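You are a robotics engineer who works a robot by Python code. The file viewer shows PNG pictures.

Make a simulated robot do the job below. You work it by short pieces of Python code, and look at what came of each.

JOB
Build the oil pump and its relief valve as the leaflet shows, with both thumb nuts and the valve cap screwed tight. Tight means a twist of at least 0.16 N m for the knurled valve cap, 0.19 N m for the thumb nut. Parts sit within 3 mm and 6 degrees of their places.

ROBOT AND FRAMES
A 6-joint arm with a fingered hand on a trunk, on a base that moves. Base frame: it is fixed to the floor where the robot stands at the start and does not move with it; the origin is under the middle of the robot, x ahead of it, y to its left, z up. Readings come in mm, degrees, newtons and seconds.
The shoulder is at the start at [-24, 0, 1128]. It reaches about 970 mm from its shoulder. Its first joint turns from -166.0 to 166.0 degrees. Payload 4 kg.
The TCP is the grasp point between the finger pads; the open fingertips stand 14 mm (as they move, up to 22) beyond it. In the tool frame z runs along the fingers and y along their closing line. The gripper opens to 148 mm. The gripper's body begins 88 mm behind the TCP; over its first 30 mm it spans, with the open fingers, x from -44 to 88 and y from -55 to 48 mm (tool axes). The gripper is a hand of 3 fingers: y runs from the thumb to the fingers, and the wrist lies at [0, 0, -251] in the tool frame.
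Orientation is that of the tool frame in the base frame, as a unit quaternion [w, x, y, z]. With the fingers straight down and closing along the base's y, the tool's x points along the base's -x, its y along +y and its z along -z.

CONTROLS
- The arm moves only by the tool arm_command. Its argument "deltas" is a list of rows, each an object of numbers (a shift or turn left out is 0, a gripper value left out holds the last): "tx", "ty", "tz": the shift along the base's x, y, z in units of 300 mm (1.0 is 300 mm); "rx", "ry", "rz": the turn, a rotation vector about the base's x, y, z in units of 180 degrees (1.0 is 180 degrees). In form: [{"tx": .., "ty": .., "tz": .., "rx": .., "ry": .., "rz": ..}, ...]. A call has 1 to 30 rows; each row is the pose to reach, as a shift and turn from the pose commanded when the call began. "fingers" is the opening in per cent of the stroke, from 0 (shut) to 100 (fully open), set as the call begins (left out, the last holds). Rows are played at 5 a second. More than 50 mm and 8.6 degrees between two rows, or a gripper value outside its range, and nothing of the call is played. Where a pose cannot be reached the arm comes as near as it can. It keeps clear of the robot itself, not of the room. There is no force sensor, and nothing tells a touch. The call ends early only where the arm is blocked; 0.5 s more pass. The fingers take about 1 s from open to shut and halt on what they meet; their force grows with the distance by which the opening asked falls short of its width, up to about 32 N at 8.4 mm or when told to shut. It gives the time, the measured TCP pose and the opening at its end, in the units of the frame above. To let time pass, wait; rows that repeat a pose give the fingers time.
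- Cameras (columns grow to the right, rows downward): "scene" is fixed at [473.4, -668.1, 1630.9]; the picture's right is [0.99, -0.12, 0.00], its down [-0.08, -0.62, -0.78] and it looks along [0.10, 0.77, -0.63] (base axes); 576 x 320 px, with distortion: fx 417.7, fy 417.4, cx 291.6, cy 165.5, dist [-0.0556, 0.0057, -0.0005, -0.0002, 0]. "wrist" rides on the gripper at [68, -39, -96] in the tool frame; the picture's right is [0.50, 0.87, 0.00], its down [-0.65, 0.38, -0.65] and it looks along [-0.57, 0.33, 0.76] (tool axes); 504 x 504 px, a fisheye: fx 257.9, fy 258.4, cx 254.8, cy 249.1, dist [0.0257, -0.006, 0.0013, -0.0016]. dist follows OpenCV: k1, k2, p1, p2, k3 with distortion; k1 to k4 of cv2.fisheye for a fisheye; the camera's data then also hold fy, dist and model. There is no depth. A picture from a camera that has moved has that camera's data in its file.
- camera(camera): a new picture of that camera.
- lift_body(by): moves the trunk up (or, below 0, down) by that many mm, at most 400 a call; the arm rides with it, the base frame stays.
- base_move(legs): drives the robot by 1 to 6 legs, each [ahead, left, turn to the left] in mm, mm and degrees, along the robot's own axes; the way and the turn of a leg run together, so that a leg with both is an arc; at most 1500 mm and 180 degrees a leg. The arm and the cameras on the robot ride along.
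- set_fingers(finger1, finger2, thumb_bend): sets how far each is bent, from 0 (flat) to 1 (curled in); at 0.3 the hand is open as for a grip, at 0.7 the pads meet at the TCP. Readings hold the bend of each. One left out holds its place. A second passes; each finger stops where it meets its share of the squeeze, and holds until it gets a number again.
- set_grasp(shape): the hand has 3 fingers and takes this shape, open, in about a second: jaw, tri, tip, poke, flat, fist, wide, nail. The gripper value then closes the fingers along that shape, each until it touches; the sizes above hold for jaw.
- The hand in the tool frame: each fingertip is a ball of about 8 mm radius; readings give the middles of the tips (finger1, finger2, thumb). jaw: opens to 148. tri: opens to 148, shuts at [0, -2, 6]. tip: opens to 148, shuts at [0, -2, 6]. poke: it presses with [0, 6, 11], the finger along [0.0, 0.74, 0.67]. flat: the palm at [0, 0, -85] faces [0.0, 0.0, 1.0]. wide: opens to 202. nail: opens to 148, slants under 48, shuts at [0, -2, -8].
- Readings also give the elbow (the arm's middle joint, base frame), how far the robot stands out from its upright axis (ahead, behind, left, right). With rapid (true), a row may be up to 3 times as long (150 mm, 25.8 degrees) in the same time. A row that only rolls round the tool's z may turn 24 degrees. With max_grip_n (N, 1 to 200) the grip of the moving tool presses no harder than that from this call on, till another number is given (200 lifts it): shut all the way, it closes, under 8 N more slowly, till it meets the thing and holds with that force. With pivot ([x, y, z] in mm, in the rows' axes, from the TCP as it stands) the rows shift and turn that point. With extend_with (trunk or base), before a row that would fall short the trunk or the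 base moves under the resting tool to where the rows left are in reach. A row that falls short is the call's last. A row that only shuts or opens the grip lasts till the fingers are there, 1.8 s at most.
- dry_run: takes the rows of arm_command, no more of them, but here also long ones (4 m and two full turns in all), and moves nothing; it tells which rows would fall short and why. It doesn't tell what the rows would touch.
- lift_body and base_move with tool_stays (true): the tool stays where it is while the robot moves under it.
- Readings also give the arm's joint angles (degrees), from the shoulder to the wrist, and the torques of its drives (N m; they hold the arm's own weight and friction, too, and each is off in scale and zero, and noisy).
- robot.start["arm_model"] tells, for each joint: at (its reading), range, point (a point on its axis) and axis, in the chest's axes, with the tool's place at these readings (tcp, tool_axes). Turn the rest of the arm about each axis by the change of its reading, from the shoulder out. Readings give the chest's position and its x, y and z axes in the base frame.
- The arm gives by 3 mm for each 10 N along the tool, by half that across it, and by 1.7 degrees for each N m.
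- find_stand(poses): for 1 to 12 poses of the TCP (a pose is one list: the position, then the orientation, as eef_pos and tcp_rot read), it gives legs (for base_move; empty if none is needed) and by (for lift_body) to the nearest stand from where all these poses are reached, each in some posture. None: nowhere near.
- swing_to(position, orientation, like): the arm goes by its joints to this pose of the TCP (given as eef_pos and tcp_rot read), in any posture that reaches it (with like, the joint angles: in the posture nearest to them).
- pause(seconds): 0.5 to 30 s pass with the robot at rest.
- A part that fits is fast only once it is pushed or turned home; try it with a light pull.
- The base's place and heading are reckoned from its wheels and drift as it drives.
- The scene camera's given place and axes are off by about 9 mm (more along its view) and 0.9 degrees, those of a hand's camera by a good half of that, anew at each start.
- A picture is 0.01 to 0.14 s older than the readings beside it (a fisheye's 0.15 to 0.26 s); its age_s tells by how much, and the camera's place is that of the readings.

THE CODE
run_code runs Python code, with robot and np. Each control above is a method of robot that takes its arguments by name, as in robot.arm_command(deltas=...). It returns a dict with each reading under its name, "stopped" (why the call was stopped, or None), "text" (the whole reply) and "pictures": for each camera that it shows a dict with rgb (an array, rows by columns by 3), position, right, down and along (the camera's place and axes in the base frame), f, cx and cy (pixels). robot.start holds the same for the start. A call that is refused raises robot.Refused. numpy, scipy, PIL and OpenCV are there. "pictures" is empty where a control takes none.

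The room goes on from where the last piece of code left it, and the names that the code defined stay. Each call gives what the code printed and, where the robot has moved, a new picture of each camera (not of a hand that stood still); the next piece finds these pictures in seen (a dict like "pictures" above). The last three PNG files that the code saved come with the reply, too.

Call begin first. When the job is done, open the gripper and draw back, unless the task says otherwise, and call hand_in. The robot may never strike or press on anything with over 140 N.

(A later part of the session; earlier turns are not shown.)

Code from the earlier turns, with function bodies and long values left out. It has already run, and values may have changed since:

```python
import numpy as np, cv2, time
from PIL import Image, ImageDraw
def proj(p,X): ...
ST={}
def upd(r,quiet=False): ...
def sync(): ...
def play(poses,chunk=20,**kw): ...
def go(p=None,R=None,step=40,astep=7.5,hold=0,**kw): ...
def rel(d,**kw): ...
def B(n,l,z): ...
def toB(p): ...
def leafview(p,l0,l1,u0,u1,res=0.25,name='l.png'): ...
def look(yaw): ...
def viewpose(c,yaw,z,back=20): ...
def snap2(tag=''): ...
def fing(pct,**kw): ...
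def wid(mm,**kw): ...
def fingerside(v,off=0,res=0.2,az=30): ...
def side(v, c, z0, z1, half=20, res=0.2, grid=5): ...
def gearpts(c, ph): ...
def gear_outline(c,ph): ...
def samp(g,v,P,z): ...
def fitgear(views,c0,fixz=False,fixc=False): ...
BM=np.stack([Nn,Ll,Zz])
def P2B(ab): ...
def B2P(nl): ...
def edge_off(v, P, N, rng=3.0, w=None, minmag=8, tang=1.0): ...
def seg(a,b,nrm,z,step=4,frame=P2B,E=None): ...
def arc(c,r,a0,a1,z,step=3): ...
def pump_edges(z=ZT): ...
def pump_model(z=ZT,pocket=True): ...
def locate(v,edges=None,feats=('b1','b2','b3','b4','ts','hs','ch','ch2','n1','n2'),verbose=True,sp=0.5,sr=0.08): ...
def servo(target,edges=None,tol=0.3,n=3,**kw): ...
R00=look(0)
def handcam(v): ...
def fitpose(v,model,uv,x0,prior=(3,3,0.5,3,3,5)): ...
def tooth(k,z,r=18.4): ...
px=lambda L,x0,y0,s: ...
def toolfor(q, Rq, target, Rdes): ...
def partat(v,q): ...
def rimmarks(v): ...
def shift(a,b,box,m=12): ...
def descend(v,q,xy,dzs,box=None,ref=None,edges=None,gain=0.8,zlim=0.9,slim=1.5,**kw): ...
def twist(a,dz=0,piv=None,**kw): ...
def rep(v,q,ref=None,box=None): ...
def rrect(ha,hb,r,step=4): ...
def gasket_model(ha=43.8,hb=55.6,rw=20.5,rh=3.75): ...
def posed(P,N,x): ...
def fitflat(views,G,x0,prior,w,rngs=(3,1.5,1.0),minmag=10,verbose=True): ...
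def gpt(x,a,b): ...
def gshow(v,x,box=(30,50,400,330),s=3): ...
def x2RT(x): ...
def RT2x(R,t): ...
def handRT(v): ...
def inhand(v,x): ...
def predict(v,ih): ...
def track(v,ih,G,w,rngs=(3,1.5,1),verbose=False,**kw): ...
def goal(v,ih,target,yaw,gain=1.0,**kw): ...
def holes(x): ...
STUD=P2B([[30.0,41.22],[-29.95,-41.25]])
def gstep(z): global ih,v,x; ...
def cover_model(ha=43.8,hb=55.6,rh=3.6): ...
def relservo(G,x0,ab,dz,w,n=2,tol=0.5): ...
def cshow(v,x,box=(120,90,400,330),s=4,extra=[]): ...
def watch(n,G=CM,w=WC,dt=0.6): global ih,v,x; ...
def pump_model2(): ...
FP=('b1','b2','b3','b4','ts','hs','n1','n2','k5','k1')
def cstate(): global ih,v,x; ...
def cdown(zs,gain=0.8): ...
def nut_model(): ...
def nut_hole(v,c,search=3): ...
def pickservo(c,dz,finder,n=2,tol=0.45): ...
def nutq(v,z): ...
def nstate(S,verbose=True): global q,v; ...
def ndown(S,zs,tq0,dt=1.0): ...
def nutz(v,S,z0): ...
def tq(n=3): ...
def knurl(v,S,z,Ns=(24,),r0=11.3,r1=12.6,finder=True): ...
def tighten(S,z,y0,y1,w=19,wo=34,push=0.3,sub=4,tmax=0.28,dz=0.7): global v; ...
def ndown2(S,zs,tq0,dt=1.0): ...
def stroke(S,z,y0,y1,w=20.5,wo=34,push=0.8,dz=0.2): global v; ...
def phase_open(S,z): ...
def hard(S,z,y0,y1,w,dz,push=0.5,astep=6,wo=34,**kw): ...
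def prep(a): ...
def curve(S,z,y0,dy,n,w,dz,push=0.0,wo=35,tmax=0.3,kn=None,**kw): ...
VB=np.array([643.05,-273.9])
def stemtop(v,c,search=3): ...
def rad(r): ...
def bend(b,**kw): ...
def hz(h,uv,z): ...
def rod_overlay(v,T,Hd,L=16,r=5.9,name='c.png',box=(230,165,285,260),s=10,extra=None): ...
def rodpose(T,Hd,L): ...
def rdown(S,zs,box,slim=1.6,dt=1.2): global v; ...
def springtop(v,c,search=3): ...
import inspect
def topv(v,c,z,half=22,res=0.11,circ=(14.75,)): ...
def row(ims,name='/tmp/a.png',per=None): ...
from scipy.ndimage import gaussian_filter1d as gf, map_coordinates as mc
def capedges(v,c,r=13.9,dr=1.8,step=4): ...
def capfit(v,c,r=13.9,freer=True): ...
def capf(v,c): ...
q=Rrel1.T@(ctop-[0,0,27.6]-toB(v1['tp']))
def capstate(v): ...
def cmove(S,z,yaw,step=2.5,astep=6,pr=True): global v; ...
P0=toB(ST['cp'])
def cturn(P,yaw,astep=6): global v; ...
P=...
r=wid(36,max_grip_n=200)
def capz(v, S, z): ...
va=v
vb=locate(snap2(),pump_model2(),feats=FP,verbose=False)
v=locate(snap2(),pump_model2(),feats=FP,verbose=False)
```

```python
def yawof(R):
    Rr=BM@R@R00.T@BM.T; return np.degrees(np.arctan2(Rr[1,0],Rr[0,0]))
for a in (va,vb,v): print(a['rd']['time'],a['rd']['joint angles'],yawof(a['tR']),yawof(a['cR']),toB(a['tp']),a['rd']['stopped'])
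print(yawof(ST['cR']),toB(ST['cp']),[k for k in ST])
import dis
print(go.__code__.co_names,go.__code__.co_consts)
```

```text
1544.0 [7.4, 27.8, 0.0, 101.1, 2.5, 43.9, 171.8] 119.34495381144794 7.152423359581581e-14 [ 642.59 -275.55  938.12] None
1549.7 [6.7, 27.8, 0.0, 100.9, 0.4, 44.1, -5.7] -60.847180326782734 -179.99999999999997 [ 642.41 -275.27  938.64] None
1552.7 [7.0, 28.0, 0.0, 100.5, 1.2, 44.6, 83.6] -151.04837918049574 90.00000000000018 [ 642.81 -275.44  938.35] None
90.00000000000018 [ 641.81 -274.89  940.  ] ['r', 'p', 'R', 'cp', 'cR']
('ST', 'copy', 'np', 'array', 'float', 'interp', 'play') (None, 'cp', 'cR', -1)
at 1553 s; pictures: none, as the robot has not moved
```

```python
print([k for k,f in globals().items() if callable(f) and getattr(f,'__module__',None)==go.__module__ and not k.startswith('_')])
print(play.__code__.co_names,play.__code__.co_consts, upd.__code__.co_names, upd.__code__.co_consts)
print(ST['p'],ST['cp'],yawof(ST['R']),ST['r']['text'][:600])
```

```text
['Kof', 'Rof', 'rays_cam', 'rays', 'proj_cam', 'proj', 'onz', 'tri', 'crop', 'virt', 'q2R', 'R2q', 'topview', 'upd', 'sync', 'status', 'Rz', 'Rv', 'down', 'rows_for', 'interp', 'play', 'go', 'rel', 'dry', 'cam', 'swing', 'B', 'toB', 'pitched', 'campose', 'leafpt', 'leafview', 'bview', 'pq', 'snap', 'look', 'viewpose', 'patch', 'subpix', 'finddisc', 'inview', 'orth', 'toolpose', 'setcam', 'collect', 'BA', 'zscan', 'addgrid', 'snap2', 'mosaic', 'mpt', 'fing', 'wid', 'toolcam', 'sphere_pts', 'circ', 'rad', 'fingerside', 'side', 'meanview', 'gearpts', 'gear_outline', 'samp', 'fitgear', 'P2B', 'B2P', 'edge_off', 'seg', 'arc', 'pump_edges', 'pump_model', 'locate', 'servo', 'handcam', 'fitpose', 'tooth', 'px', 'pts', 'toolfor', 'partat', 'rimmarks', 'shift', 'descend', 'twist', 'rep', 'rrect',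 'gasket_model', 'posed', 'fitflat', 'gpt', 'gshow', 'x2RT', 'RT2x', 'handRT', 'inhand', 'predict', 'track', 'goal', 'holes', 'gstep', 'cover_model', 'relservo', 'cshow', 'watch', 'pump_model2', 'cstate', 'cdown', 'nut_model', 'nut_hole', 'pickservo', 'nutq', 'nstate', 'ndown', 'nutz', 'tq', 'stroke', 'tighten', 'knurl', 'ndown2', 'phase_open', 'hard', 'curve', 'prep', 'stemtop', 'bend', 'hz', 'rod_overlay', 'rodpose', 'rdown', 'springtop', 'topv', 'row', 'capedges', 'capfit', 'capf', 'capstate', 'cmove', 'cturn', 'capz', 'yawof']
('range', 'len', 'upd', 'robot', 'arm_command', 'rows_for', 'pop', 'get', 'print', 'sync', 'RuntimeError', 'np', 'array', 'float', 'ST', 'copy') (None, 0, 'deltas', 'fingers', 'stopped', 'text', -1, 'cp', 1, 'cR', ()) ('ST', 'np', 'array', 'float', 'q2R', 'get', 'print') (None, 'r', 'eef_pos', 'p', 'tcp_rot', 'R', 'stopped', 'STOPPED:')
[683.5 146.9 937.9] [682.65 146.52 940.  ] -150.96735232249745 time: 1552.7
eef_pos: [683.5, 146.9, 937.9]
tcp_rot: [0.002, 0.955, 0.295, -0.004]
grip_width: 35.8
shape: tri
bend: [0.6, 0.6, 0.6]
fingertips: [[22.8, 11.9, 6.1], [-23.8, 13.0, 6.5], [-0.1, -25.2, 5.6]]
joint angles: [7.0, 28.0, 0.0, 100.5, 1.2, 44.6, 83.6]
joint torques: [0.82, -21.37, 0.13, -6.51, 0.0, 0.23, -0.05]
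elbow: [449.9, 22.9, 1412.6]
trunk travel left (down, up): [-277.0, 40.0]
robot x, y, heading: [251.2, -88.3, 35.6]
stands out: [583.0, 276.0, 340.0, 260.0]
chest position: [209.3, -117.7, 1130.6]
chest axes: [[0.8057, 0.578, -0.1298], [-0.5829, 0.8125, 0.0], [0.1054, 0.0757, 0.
at 1553 s; pictures: none, as the robot has not moved
```

```python
sync(); print(yawof(ST['cR']),toB(ST['cp']))
CY=yawof(ST['cR'])
def goyaw(P,yaw,astep=8.4,**kw):
    global CY
    P1=np.array(P,float); Pa=toB(ST['cp']); n=int(np.ceil(abs(yaw-CY)/150)) or 1; y0=CY
    for k in range(1,n+1):
        r=go(B(*(Pa+(P1-Pa)*k/n)),look(y0+(yaw-y0)*k/n),astep=astep,**kw)
    CY=yaw; return r
goyaw([VB[0],VB[1],941],-140)
r=goyaw([VB[0],VB[1],941],90)
v=locate(snap2(),pump_model2(),feats=FP,verbose=True); print(v['rd']['joint angles'],yawof(v['tR']),capz(v,VB,921))
Rr=BM@v['tR']@R00.T@BM.T; print('hand axis',Rr[:,2]*57.3)
```

```text
-150.96735232249745 [ 642.72 -275.08  937.9 ]
  loc: tcp [ 643.66 -274.12  942.03] -cmd [ 0.61 -0.22  1.03] -read [-0.38 -0.78  0.04] rot-cmd [-0.01 -0.2   0.24] n 17 ['b2', 'b4', 'ts'] rms 0.90
[6.9, 27.4, 0.0, 100.9, 1.3, 44.1, -157.6] 90.24273500436894 (np.float64(920.9936881256247), np.float64(0.2616401719008619), np.float64(0.10877395099813558))
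hand axis [-0.2   0.01 57.3 ]
at 1560 s; pictures: scene, wrist
```

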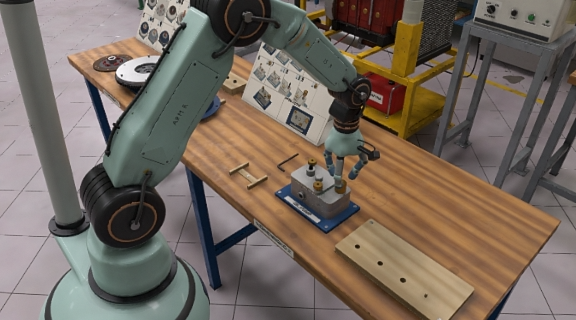

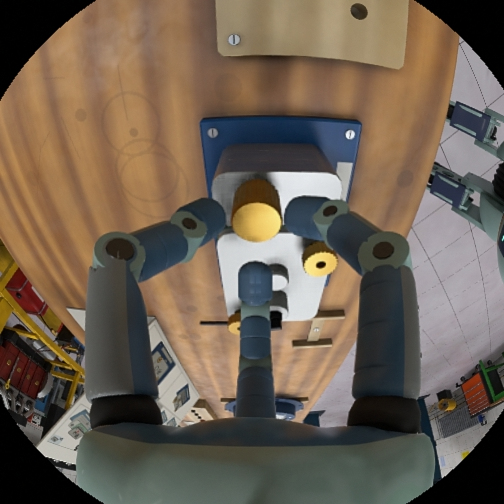

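```python
EC=np.array([0.6,-0.2,0.5])
def capstroke(zt,y0,y1,w=25,wo=38,dz=-2.5,stepd=30,tstop=0.17,pitch=1.3):
    global v,CY,EC
    c=np.r_[VB,zt+dz]
    goyaw(toB(ST['cp']),y0)
    go(B(*(c-EC+[0,0,5])),look(y0),step=8); go(B(*(c-EC)),look(y0),step=4)
    v=locate(snap2(),pump_model2(),feats=FP,verbose=False); d=toB(v['tp']-v['cp']); t0=np.array(v['rd']['joint torques']); z0=capz(v,VB,zt)
    print('start: tcp',toB(v['tp']),'d',d,'cap top %.2f lat %.2f'%z0[:2],t0)
    P=c-EC; EC=0.6*EC+0.4*d
    r=wid(w,max_grip_n=200); print('closed',np.array(r['joint torques'])-t0,r['grip_width'],r['fingertips'])
    y=y0; hit=False
    while y>y1+1e-6:
        s=min(stepd,y-y1); y-=s; P=P-[0,0,pitch*s/360]
        r=go(B(*P),look(y),astep=6); CY=y; j=r['joint torques'][6]; v=locate(snap2(),pump_model2(),feats=FP,verbose=False); T=np.array(v['rd']['joint torques']); zz=capz(v,VB,z0[0])
        print('  yaw %d J7 %.2f %.2f dJ1 %.1f dJ2 %.1f dJ4 %.1f top %.2f tcpz %.2f'%(y,j,T[6],T[0]-t0[0],T[1]-t0[1],T[3]-t0[3],zz[0],toB(v['tp'])[2]),v['rd']['grip_width'])
        if (j+T[6])/2>tstop or abs(T[1]-t0[1])>10: hit=True; break
    return P,hit
wid(39,max_grip_n=200)
P,hit=capstroke(921,90,-210)
```

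```text
start: tcp [ 642.39 -274.1   919.37] d [-0.06 -0.4   1.37] cap top 920.85 lat 0.07 [  0.82 -21.56   0.23  -6.36  -0.05   0.24   0.  ]
closed [-0.15 -0.69 -0.15 -0.7   0.04 -0.01 -0.05] 28.0 [[16.2, 10.5, 4.4], [-16.5, 10.1, 4.9], [-1.3, -20.4, 5.1]]
  yaw 60 J7 0.06 -0.03 dJ1 0.5 dJ2 -0.6 dJ4 -0.2 top 920.80 tcpz 918.84 27.5
  yaw 30 J7 0.02 0.02 dJ1 1.3 dJ2 1.9 dJ4 1.2 top 920.68 tcpz 918.50 28.2
  yaw 0 J7 -0.03 0.03 dJ1 2.0 dJ2 -0.1 dJ4 -0.2 top 920.62 tcpz 918.57 28.1
  yaw -30 J7 0.03 0.02 dJ1 1.6 dJ2 0.2 dJ4 0.7 top 920.82 tcpz 919.10 27.6
  yaw -60 J7 0.00 0.00 dJ1 1.4 dJ2 1.9 dJ4 1.5 top 919.93 tcpz 917.60 27.6
  yaw -90 J7 0.05 0.02 dJ1 1.2 dJ2 1.9 dJ4 1.6 top 919.18 tcpz 917.77 27.7
  yaw -120 J7 0.02 0.02 dJ1 0.7 dJ2 1.1 dJ4 2.0 top 919.96 tcpz 918.01 27.7
  yaw -150 J7 0.02 0.03 dJ1 0.3 dJ2 1.0 dJ4 2.0 top 920.06 tcpz 918.01 27.6
  yaw -180 J7 0.02 0.01 dJ1 -1.9 dJ2 0.4 dJ4 0.8 top 920.13 tcpz 917.71 27.7
  yaw -210 J7 0.05 0.03 dJ1 -1.5 dJ2 0.1 dJ4 -0.3 top 919.60 tcpz 917.52 27.9
at 1583 s; pictures: scene, wrist
```

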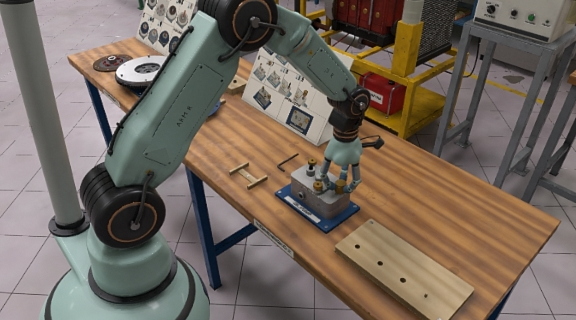

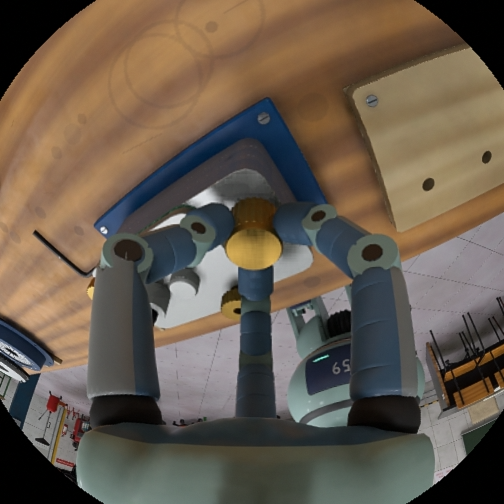

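```python
def capback(y0=90):
    global v
    wid(38,max_grip_n=200); rel([0,0,21],step=8)
    goyaw(toB(ST['cp']),y0)
    v=locate(snap2(),pump_model2(),feats=FP,verbose=False); return v
capback(); z=capz(v,VB,919.8); print(z)
P,hit=capstroke(z[0],90,-210,dz=-3.0,pitch=1.25)
```

```text
(np.float64(919.8158580875106), np.float64(0.3738483489618259), np.float64(0.11470845945367003))
start: tcp [ 643.42 -273.91  917.75] d [ 0.7  -0.29  1.78] cap top 919.76 lat 0.09 [  0.85 -21.78   0.29  -6.38  -0.07   0.25   0.  ]
closed [-0.2  -0.23 -0.12 -0.02  0.08  0.   -0.06] 28.0 [[17.1, 9.6, 4.6], [-17.9, 10.3, 4.7], [0.5, -19.7, 4.5]]
  yaw 60 J7 -0.01 -0.02 dJ1 -0.2 dJ2 0.4 dJ4 0.3 top 919.66 tcpz 917.43 27.5
  yaw 30 J7 0.00 -0.01 dJ1 -0.2 dJ2 0.3 dJ4 0.3 top 919.38 tcpz 916.87 28.4
  yaw 0 J7 -0.03 0.00 dJ1 -0.1 dJ2 1.7 dJ4 0.8 top 919.10 tcpz 916.26 28.6
  yaw -30 J7 0.00 -0.03 dJ1 -1.1 dJ2 -0.2 dJ4 -0.5 top 918.68 tcpz 916.08 28.5
  yaw -60 J7 0.03 -0.01 dJ1 0.1 dJ2 0.0 dJ4 0.0 top 919.53 tcpz 916.74 28.4
  yaw -90 J7 0.04 -0.02 dJ1 -0.1 dJ2 0.1 dJ4 0.2 top 918.42 tcpz 915.94 28.6
  yaw -120 J7 0.02 -0.01 dJ1 0.0 dJ2 0.0 dJ4 -0.1 top 918.68 tcpz 915.77 28.3
  yaw -150 J7 0.03 -0.03 dJ1 -0.1 dJ2 0.1 dJ4 0.0 top 918.78 tcpz 915.94 28.3
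  yaw -180 J7 0.05 -0.01 dJ1 -0.1 dJ2 0.2 dJ4 0.0 top 918.98 tcpz 915.82 28.3
  yaw -210 J7 0.01 -0.02 dJ1 -0.1 dJ2 0.1 dJ4 0.0 top 918.53 tcpz 915.51 28.3
at 1615 s; pictures: scene, wrist
```

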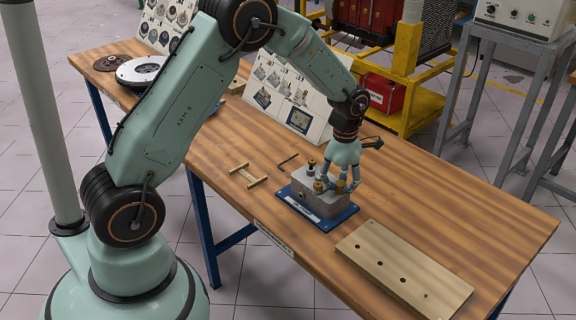

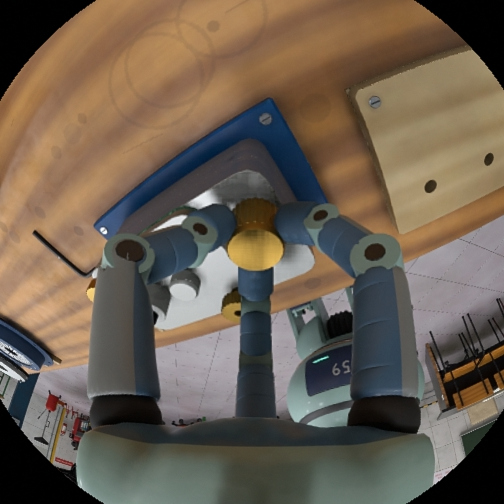

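```python
capback(); z=capz(v,VB,918.6); print(z)
P,hit=capstroke(z[0],90,-210,dz=-2.8,pitch=1.25,stepd=20,tstop=0.15)
```

```text
(np.float64(918.5307782256241), np.float64(0.165874077617062), np.float64(0.10750684339669903))
start: tcp [ 642.88 -273.25  915.02] d [0.31 0.37 0.51] cap top 918.44 lat 0.03 [  0.86 -21.91   0.11  -6.32  -0.05   0.26  -0.01]
closed [-0.44  0.58  0.09  0.21  0.16  0.   -0.03] 27.2 [[19.9, 11.7, 6.4], [-18.2, 11.9, 5.4], [0.4, -22.0, 5.4]]
  yaw 70 J7 -0.01 -0.01 dJ1 -0.1 dJ2 -0.3 dJ4 -0.1 top 918.66 tcpz 915.21 26.4
  yaw 50 J7 -0.04 0.02 dJ1 -0.2 dJ2 -0.2 dJ4 -0.0 top 918.31 tcpz 914.58 25.8
  yaw 30 J7 -0.03 0.02 dJ1 -0.1 dJ2 -1.3 dJ4 -0.9 top 918.05 tcpz 915.04 26.6
  yaw 10 J7 0.03 -0.01 dJ1 -0.1 dJ2 -1.4 dJ4 -0.8 top 918.13 tcpz 915.77 25.8
  yaw -10 J7 -0.01 0.01 dJ1 -0.2 dJ2 -0.4 dJ4 -0.3 top 918.08 tcpz 915.29 26.2
  yaw -30 J7 -0.01 -0.01 dJ1 -0.2 dJ2 -0.2 dJ4 -0.1 top 917.96 tcpz 915.24 26.2
  yaw -50 J7 -0.01 0.05 dJ1 0.0 dJ2 0.9 dJ4 0.2 top 917.86 tcpz 915.15 26.3
  yaw -70 J7 0.04 0.07 dJ1 0.2 dJ2 -0.3 dJ4 0.1 top 917.82 tcpz 915.64 26.0
  yaw -90 J7 -0.03 -0.02 dJ1 0.1 dJ2 0.5 dJ4 -0.1 top 917.77 tcpz 914.06 26.7
  yaw -110 J7 0.07 0.11 dJ1 0.6 dJ2 0.1 dJ4 0.5 top 918.12 tcpz 914.24 26.5
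  yaw -130 J7 0.12 0.10 dJ1 -0.1 dJ2 0.5 dJ4 0.6 top 918.22 tcpz 915.18 26.0
  yaw -150 J7 0.20 0.05 dJ1 -0.2 dJ2 0.7 dJ4 1.2 top 917.91 tcpz 914.68 26.8
  yaw -170 J7 0.06 0.08 dJ1 -0.1 dJ2 0.4 dJ4 0.2 top 918.36 tcpz 914.56 26.5
  yaw -190 J7 0.16 0.13 dJ1 1.0 dJ2 0.7 dJ4 1.0 top 918.41 tcpz 914.58 26.8
  yaw -210 J7 0.05 0.10 dJ1 -0.8 dJ2 -0.0 dJ4 0.4 top 918.05 tcpz 914.30 26.5
at 1657 s; pictures: scene, wrist
```

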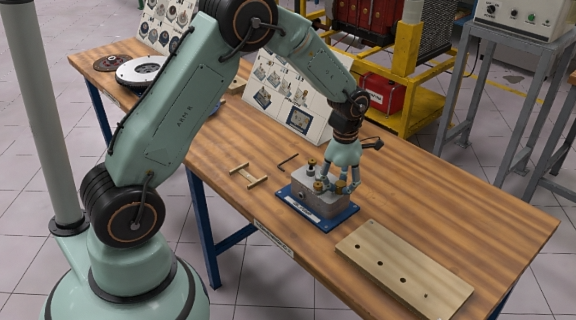

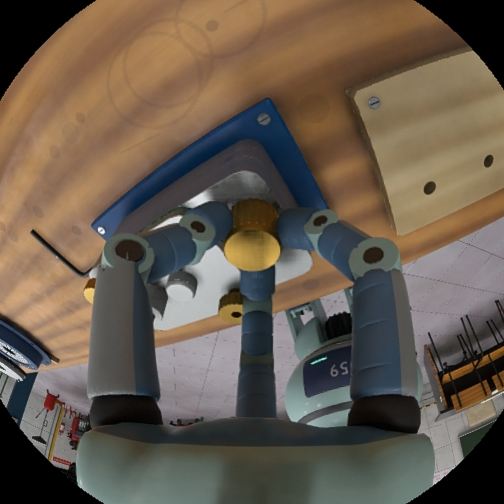

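```python
def unwrap(v,S,r,z0,z1,a0,a1,da=0.25,dz=0.1):
    th=np.radians(np.arange(a0,a1,da)); zs=np.arange(z1,z0,-dz); Tg,Zg=np.meshgrid(th,zs)
    X=B(S[0],S[1],0)+(r*np.cos(Tg)).reshape(-1,1)*BM[0]+(r*np.sin(Tg)).reshape(-1,1)*BM[1]+Zg.reshape(-1,1)*np.array([0,0,1.])
    uv=proj(v,X).reshape(Tg.shape+(2,)).astype(np.float32)
    return cv2.remap(v['rgb'],uv[...,0],uv[...,1],cv2.INTER_CUBIC)
capback(-20); z=capz(v,VB,918); print(z)
ZC=z[0]
c=np.r_[VB,ZC-3.5]
wid(40,max_grip_n=200)
go(B(*(c-EC+[0,0,6])),look(-20),step=8); go(B(*(c-EC)),look(-20),step=4)
v=locate(snap2(),pump_model2(),feats=FP,verbose=True); print(capz(v,VB,918),v['rd']['joint torques'])
U=unwrap(v,VB,14.4,884,920,160-70,160+70)
Image.fromarray(np.clip(U*2.0,0,255).astype(np.uint8)).resize((1120,720),Image.BICUBIC).save('/tmp/a.png')
VREF=v
```

```text
(np.float64(917.4078259666132), np.float64(-0.08676723292943618), np.float64(0.2182192045963367))
  loc: tcp [ 642.48 -273.97  913.43] -cmd [-0.16 -0.1   0.46] -read [-0.1  -0.22  0.96] rot-cmd [-0.18  0.16  0.04] n 8 ['b1', 'b2'] rms 0.76
(np.float64(917.8528682710911), np.float64(-0.08919092249391006), np.float64(0.1886202220938431)) [0.83, -21.91, 0.21, -6.1, -0.03, 0.27, -0.01]
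at 1668 s; pictures: scene, wrist, a.png
```

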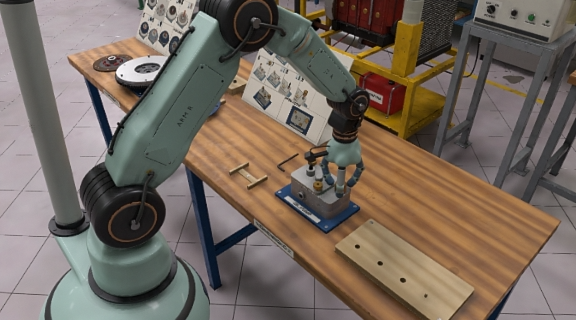

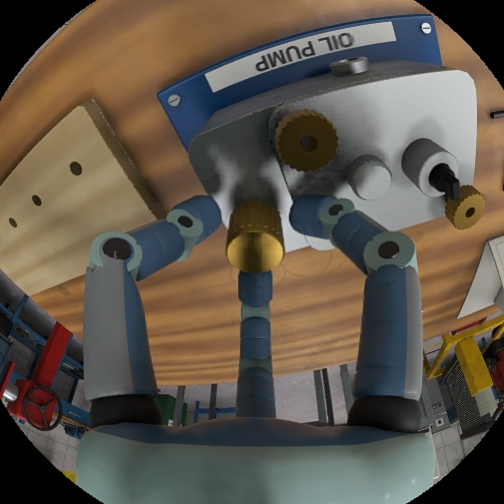

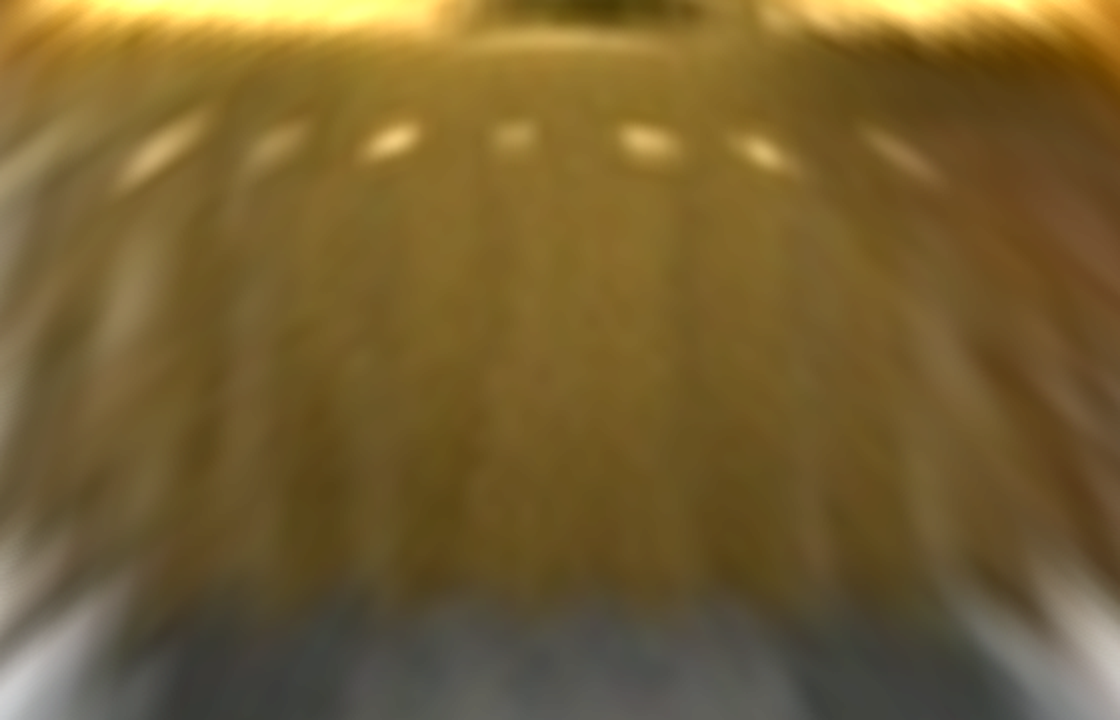

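```python
def capphase(v,yaw):
    a0=yaw+180-38; U=unwrap(v,VB,14.3,911,915.5,a0,a0+75).astype(float); s=(U[...,0]+U[...,1]+U[...,2]).max(0); s=s-gf(s,30)
    th=np.radians(a0+0.25*np.arange(len(s))); F=np.mean(s*np.exp(24j*th)); return np.degrees(np.angle(F))/24%15,abs(F)
print('phase',capphase(VREF,-20))
P=toB(ST['cp']); t0=tq(2); print(t0)
def firm(P,y0,w,dy=-4,n=10,tmax=0.26):
    global CY,v
    r=wid(w,max_grip_n=200); print('closed',np.array(r['joint torques'])-t0,r['grip_width'],r['fingertips'])
    for k in range(1,n+1):
        y=y0+dy*k; r=go(B(*P),look(y)); CY=y; j=r['joint torques'][6]; v=snap2(); T=np.array(v['rd']['joint torques']); j2=robot.pause(seconds=0.5)['joint torques'][6]
        print('  yaw',y,'J7 %.2f %.2f %.2f'%(j,T[6],j2),'dJ1 %.1f dJ2 %.1f'%(T[0]-t0[0],T[1]-t0[1]),'ph %.1f (%.1f)'%capphase(v,-20),v['rd']['grip_width'],v['rd']['fingertips'])
        if (j+T[6]+j2)/3>tmax or abs(T[1]-t0[1])>12: break
firm(P,-20,19.5)
```

```text
phase (np.float64(4.87553913248144), np.float64(20.30453564101402))
[  0.88 -21.62   0.19  -6.27  -0.03   0.3   -0.01]
closed [-0.82 -1.29  0.12 -0.38  0.25 -0.09  0.03] 26.2 [[17.2, 8.7, 5.2], [-17.1, 10.5, 4.7], [-0.3, -18.9, 5.2]]
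  yaw -24 J7 0.26 0.19 0.23 dJ1 -1.0 dJ2 -3.2 ph 4.9 (28.8) 26.1 [[16.9, 9.6, 5.2], [-16.3, 11.1, 4.3], [-0.3, -18.9, 5.2]]
  yaw -28 J7 0.25 0.25 0.28 dJ1 0.1 dJ2 -4.0 ph 0.3 (21.7) 26.1 [[16.9, 9.6, 5.2], [-17.6, 10.6, 5.1], [-0.3, -18.9, 5.2]]
  yaw -32 J7 0.34 0.28 0.33 dJ1 0.2 dJ2 -4.3 ph 12.6 (25.8) 26.1 [[16.9, 9.6, 5.2], [-17.0, 9.6, 4.8], [-0.3, -18.9, 5.2]]
at 1675 s; pictures: scene, wrist
```

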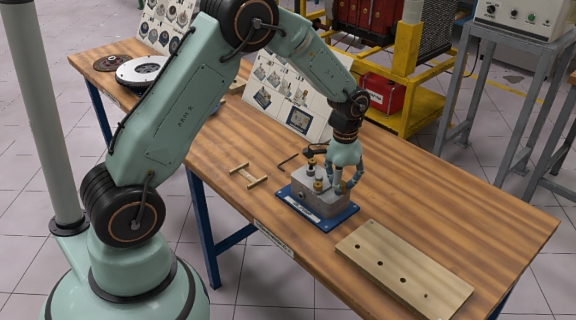

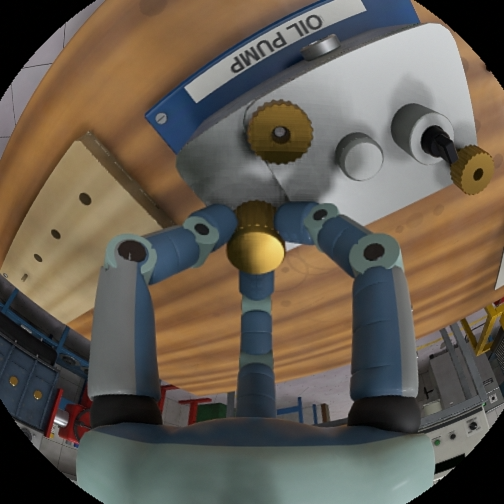

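```python
r=wid(40,max_grip_n=200); print(r['joint torques'])
go(B(*P),look(-20)); CY=-20
v=locate(snap2(),pump_model2(),feats=FP,verbose=False); print('phase',capphase(v,-20),capz(v,VB,918),v['rd']['joint torques'])
U0=unwrap(VREF,VB,14.4,884,920,90,230); U1=unwrap(v,VB,14.4,884,920,90,230)
Image.fromarray(np.clip(np.vstack([U0,U1])*2.0,0,255).astype(np.uint8)).save('/tmp/a.png')
rel([0,0,25],step=8)
goyaw([VB[0],VB[1],975],0)
```

```text
[0.72, -21.8, 0.15, -6.08, -0.02, 0.26, -0.01]
phase (np.float64(11.53138468528141), np.float64(19.750586124809878)) (np.float64(917.8522752738746), np.float64(-0.3166057259948802), np.float64(0.17769178237609395)) [0.74, -21.63, 0.1, -6.21, -0.03, 0.29, 0.01]
at 1681 s; pictures: scene, wrist, a.png
```

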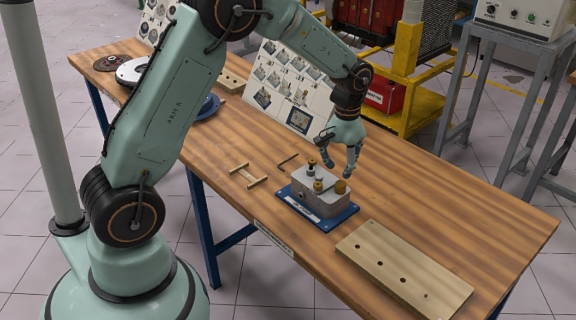

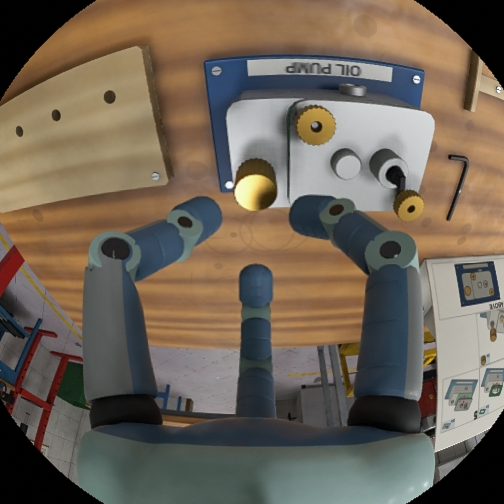

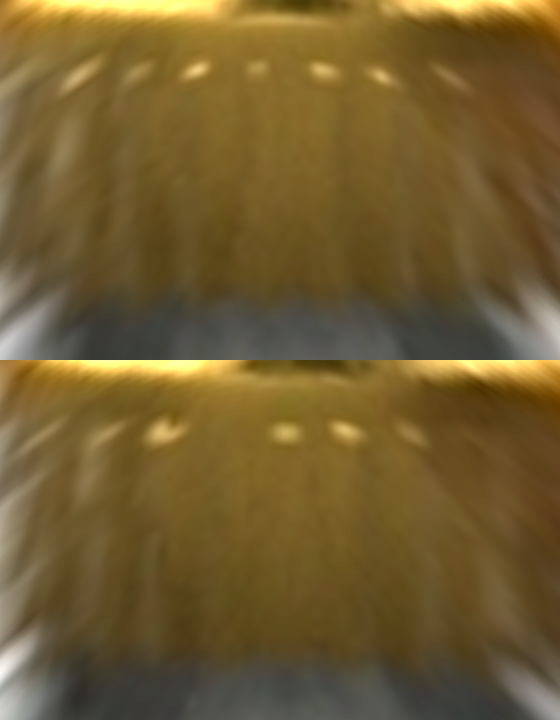

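```python
import os,glob
print(sorted(glob.glob('/tmp/*.png')+glob.glob('*.png')))
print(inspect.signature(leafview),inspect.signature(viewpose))
wid(36,max_grip_n=200)
ims=[]
for S,y in ((STUD[1],2),(STUD[0],-58)):
    goyaw([S[0],S[1],975],y); goyaw([S[0],S[1],950],y)
    v=locate(snap2(),pump_model2(),feats=FP,verbose=False); z=nutz(v,np.array(S),916); print(S,z,knurl(v,np.array(S),916))
    ims.append(topv(v,S,916,half=20,res=0.08,circ=(12.7,)))
    goyaw([S[0],S[1],975],y)
row(ims)
```

```text
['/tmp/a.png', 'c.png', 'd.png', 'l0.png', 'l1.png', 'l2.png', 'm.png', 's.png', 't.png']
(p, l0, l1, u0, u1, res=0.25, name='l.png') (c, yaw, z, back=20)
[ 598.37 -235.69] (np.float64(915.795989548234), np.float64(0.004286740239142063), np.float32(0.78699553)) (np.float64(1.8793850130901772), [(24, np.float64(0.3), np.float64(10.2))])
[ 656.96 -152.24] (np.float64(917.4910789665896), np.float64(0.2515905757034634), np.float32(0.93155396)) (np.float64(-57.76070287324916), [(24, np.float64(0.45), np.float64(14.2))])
at 1687 s; pictures: scene, wrist, a.png
```

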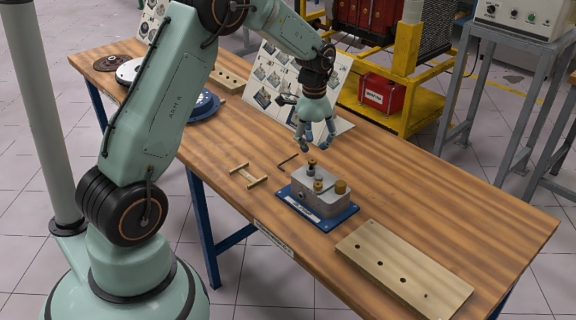

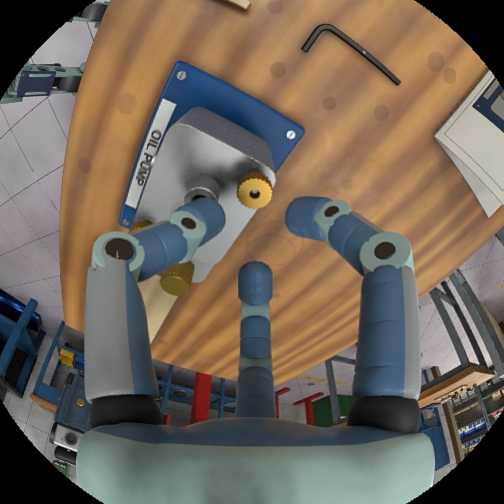

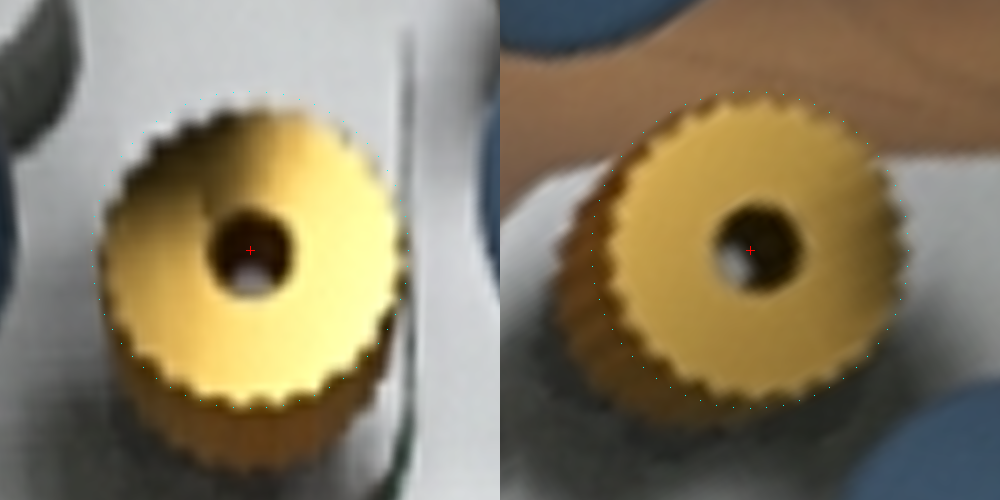

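```python
def tri2(views,S,z):
    A=[];b=[]
    for a in views:
        c,_=nut_hole(a,np.array([*S,z]),4); C=toB(a['position']); d=np.r_[c[:2],z]-C; d/=np.linalg.norm(d); M=np.eye(3)-np.outer(d,d); A.append(M); b.append(M@C)
    return np.linalg.lstsq(np.vstack(A),np.concatenate(b),rcond=None)[0]
for S in (STUD[0],STUD[1]):
    VV=[]
    goyaw([S[0],S[1],975],CY)
    for y in ((0,-90,-180) if S is STUD[0] or CY>-90 else (-180,-90,0)):
        goyaw([S[0],S[1],958],y); VV.append(locate(snap2(),pump_model2(),feats=FP,verbose=False))
    print(S,tri2(VV,S,916))
    goyaw([S[0],S[1],975],CY)
print(os.getcwd())
for n in ('l0.png','l1.png','l2.png'):
    im=Image.open(n); print(im.size); im.save('/tmp/re_'+n)
```

```text
[ 656.96 -152.24] [ 656.81 -152.82  916.75]
[ 598.37 -235.69] [ 598.17 -235.54  916.64]
/workdir/runs/start0
(1040, 1200)
(1040, 1200)
(1040, 1200)
at 1705 s; pictures: scene, wrist, re_l0.png, re_l1.png, re_l2.png
```

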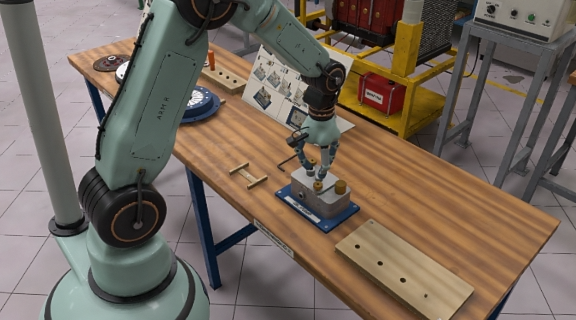

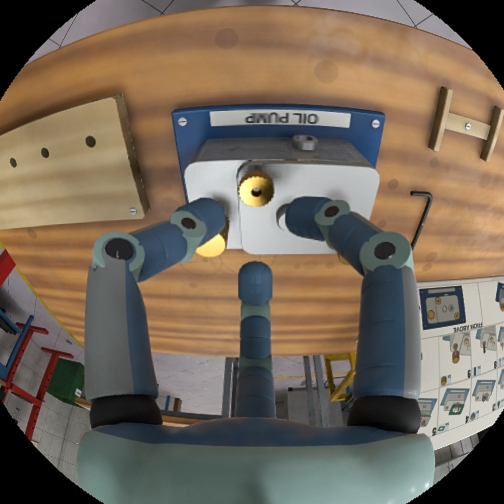

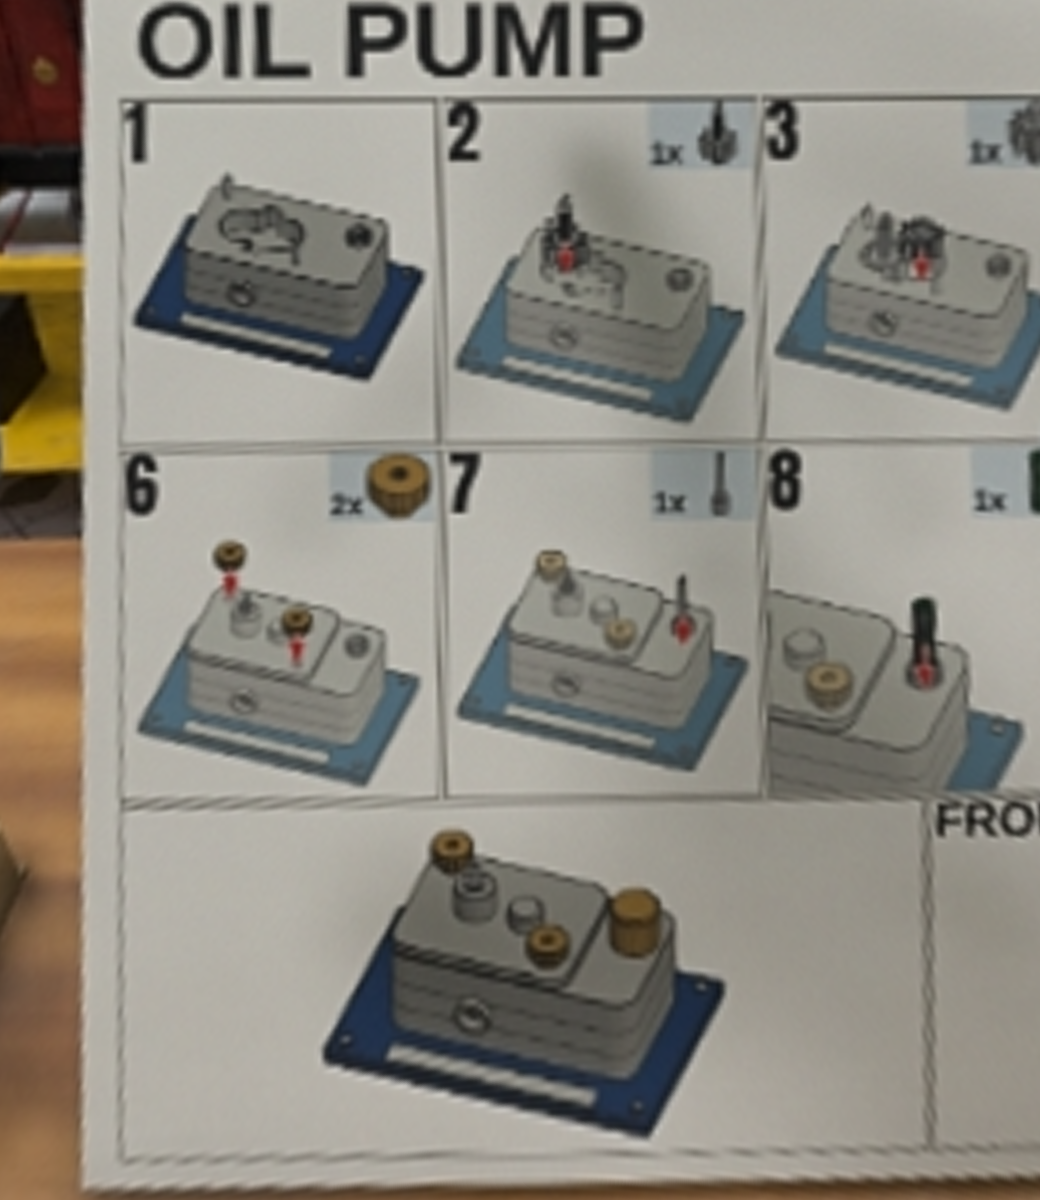

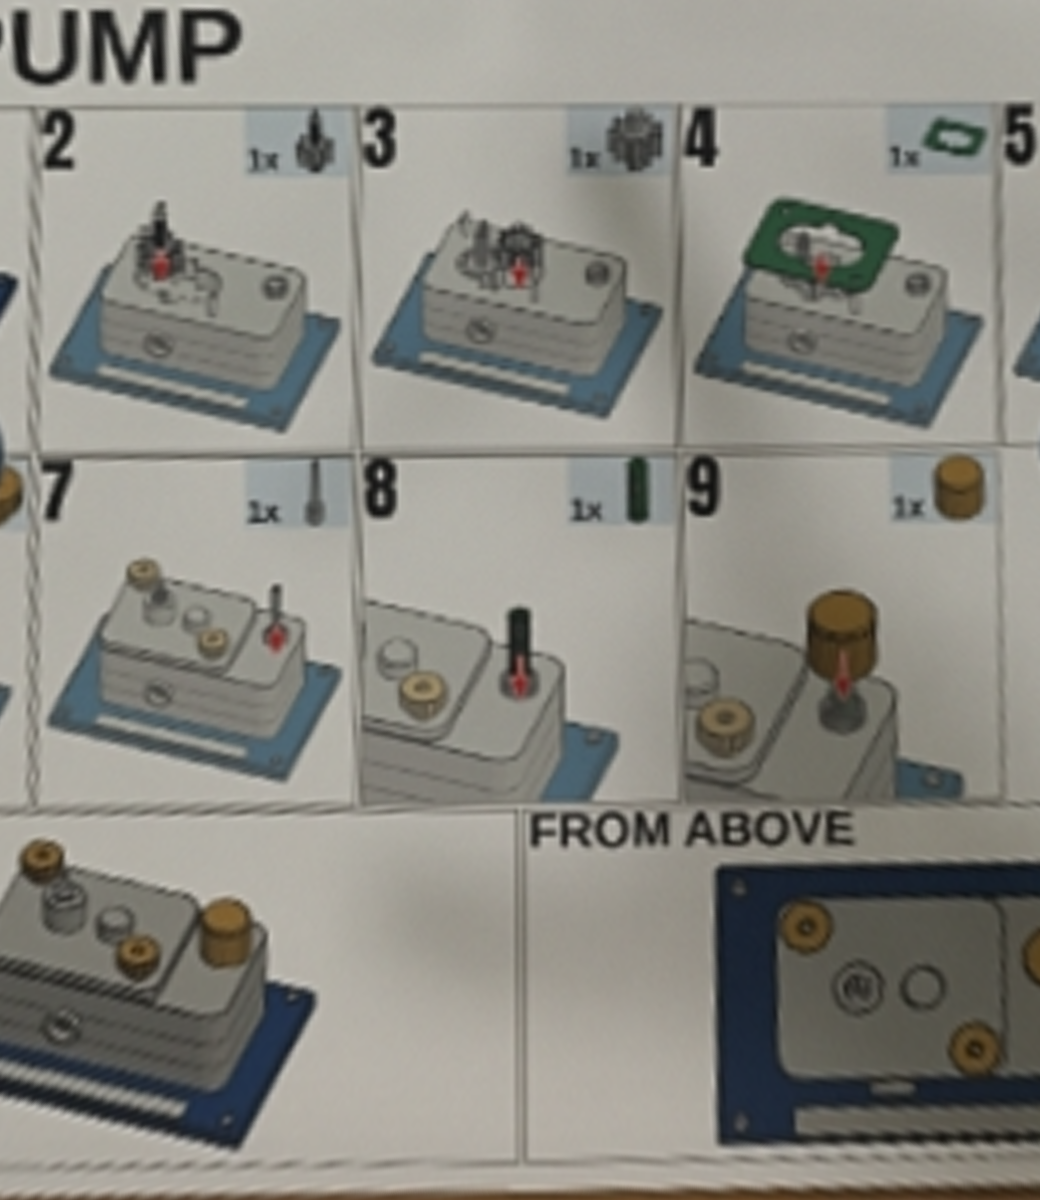

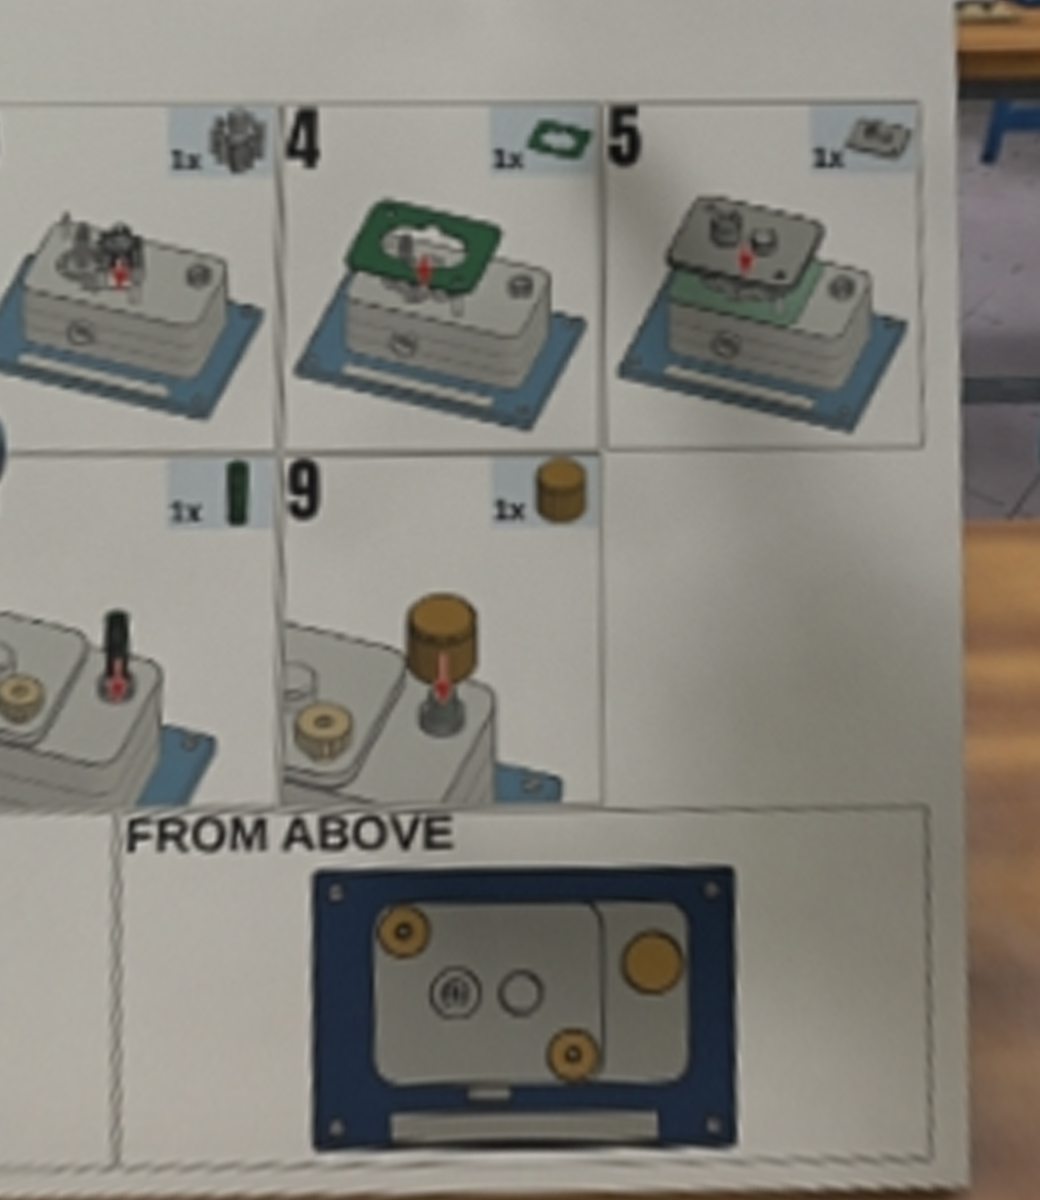

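```python
goyaw([STUD[1][0],STUD[1][1],1000],0)
fing(100,max_grip_n=200)
goyaw([690,-205,1000],0); a=snap2()
goyaw([590,-205,985],0); b=snap2()
row([Image.fromarray(a['rgb'][20:220,130:380]).resize((750,600),Image.BICUBIC),Image.fromarray(b['rgb'][110:310,130:380]).resize((750,600),Image.BICUBIC)])
r=goyaw([540,-230,1110],0)
r=upd(robot.pause(seconds=2)); print(r['eef_pos'],r['grip_width'],r['joint torques'])
s=robot.camera(camera='scene')['pictures']['scene']['rgb']; s0=robot.start['pictures']['scene']['rgb']
Image.fromarray(np.vstack([s0,s])).resize((1152,1280),Image.BICUBIC).save('/tmp/b.png')
```

```text
[574.5, 124.5, 1110.4] 147.1 [0.63, -12.72, 0.16, -7.66, -0.04, 0.3, -0.01]
at 1714 s; pictures: scene, wrist, a.png, b.png
```

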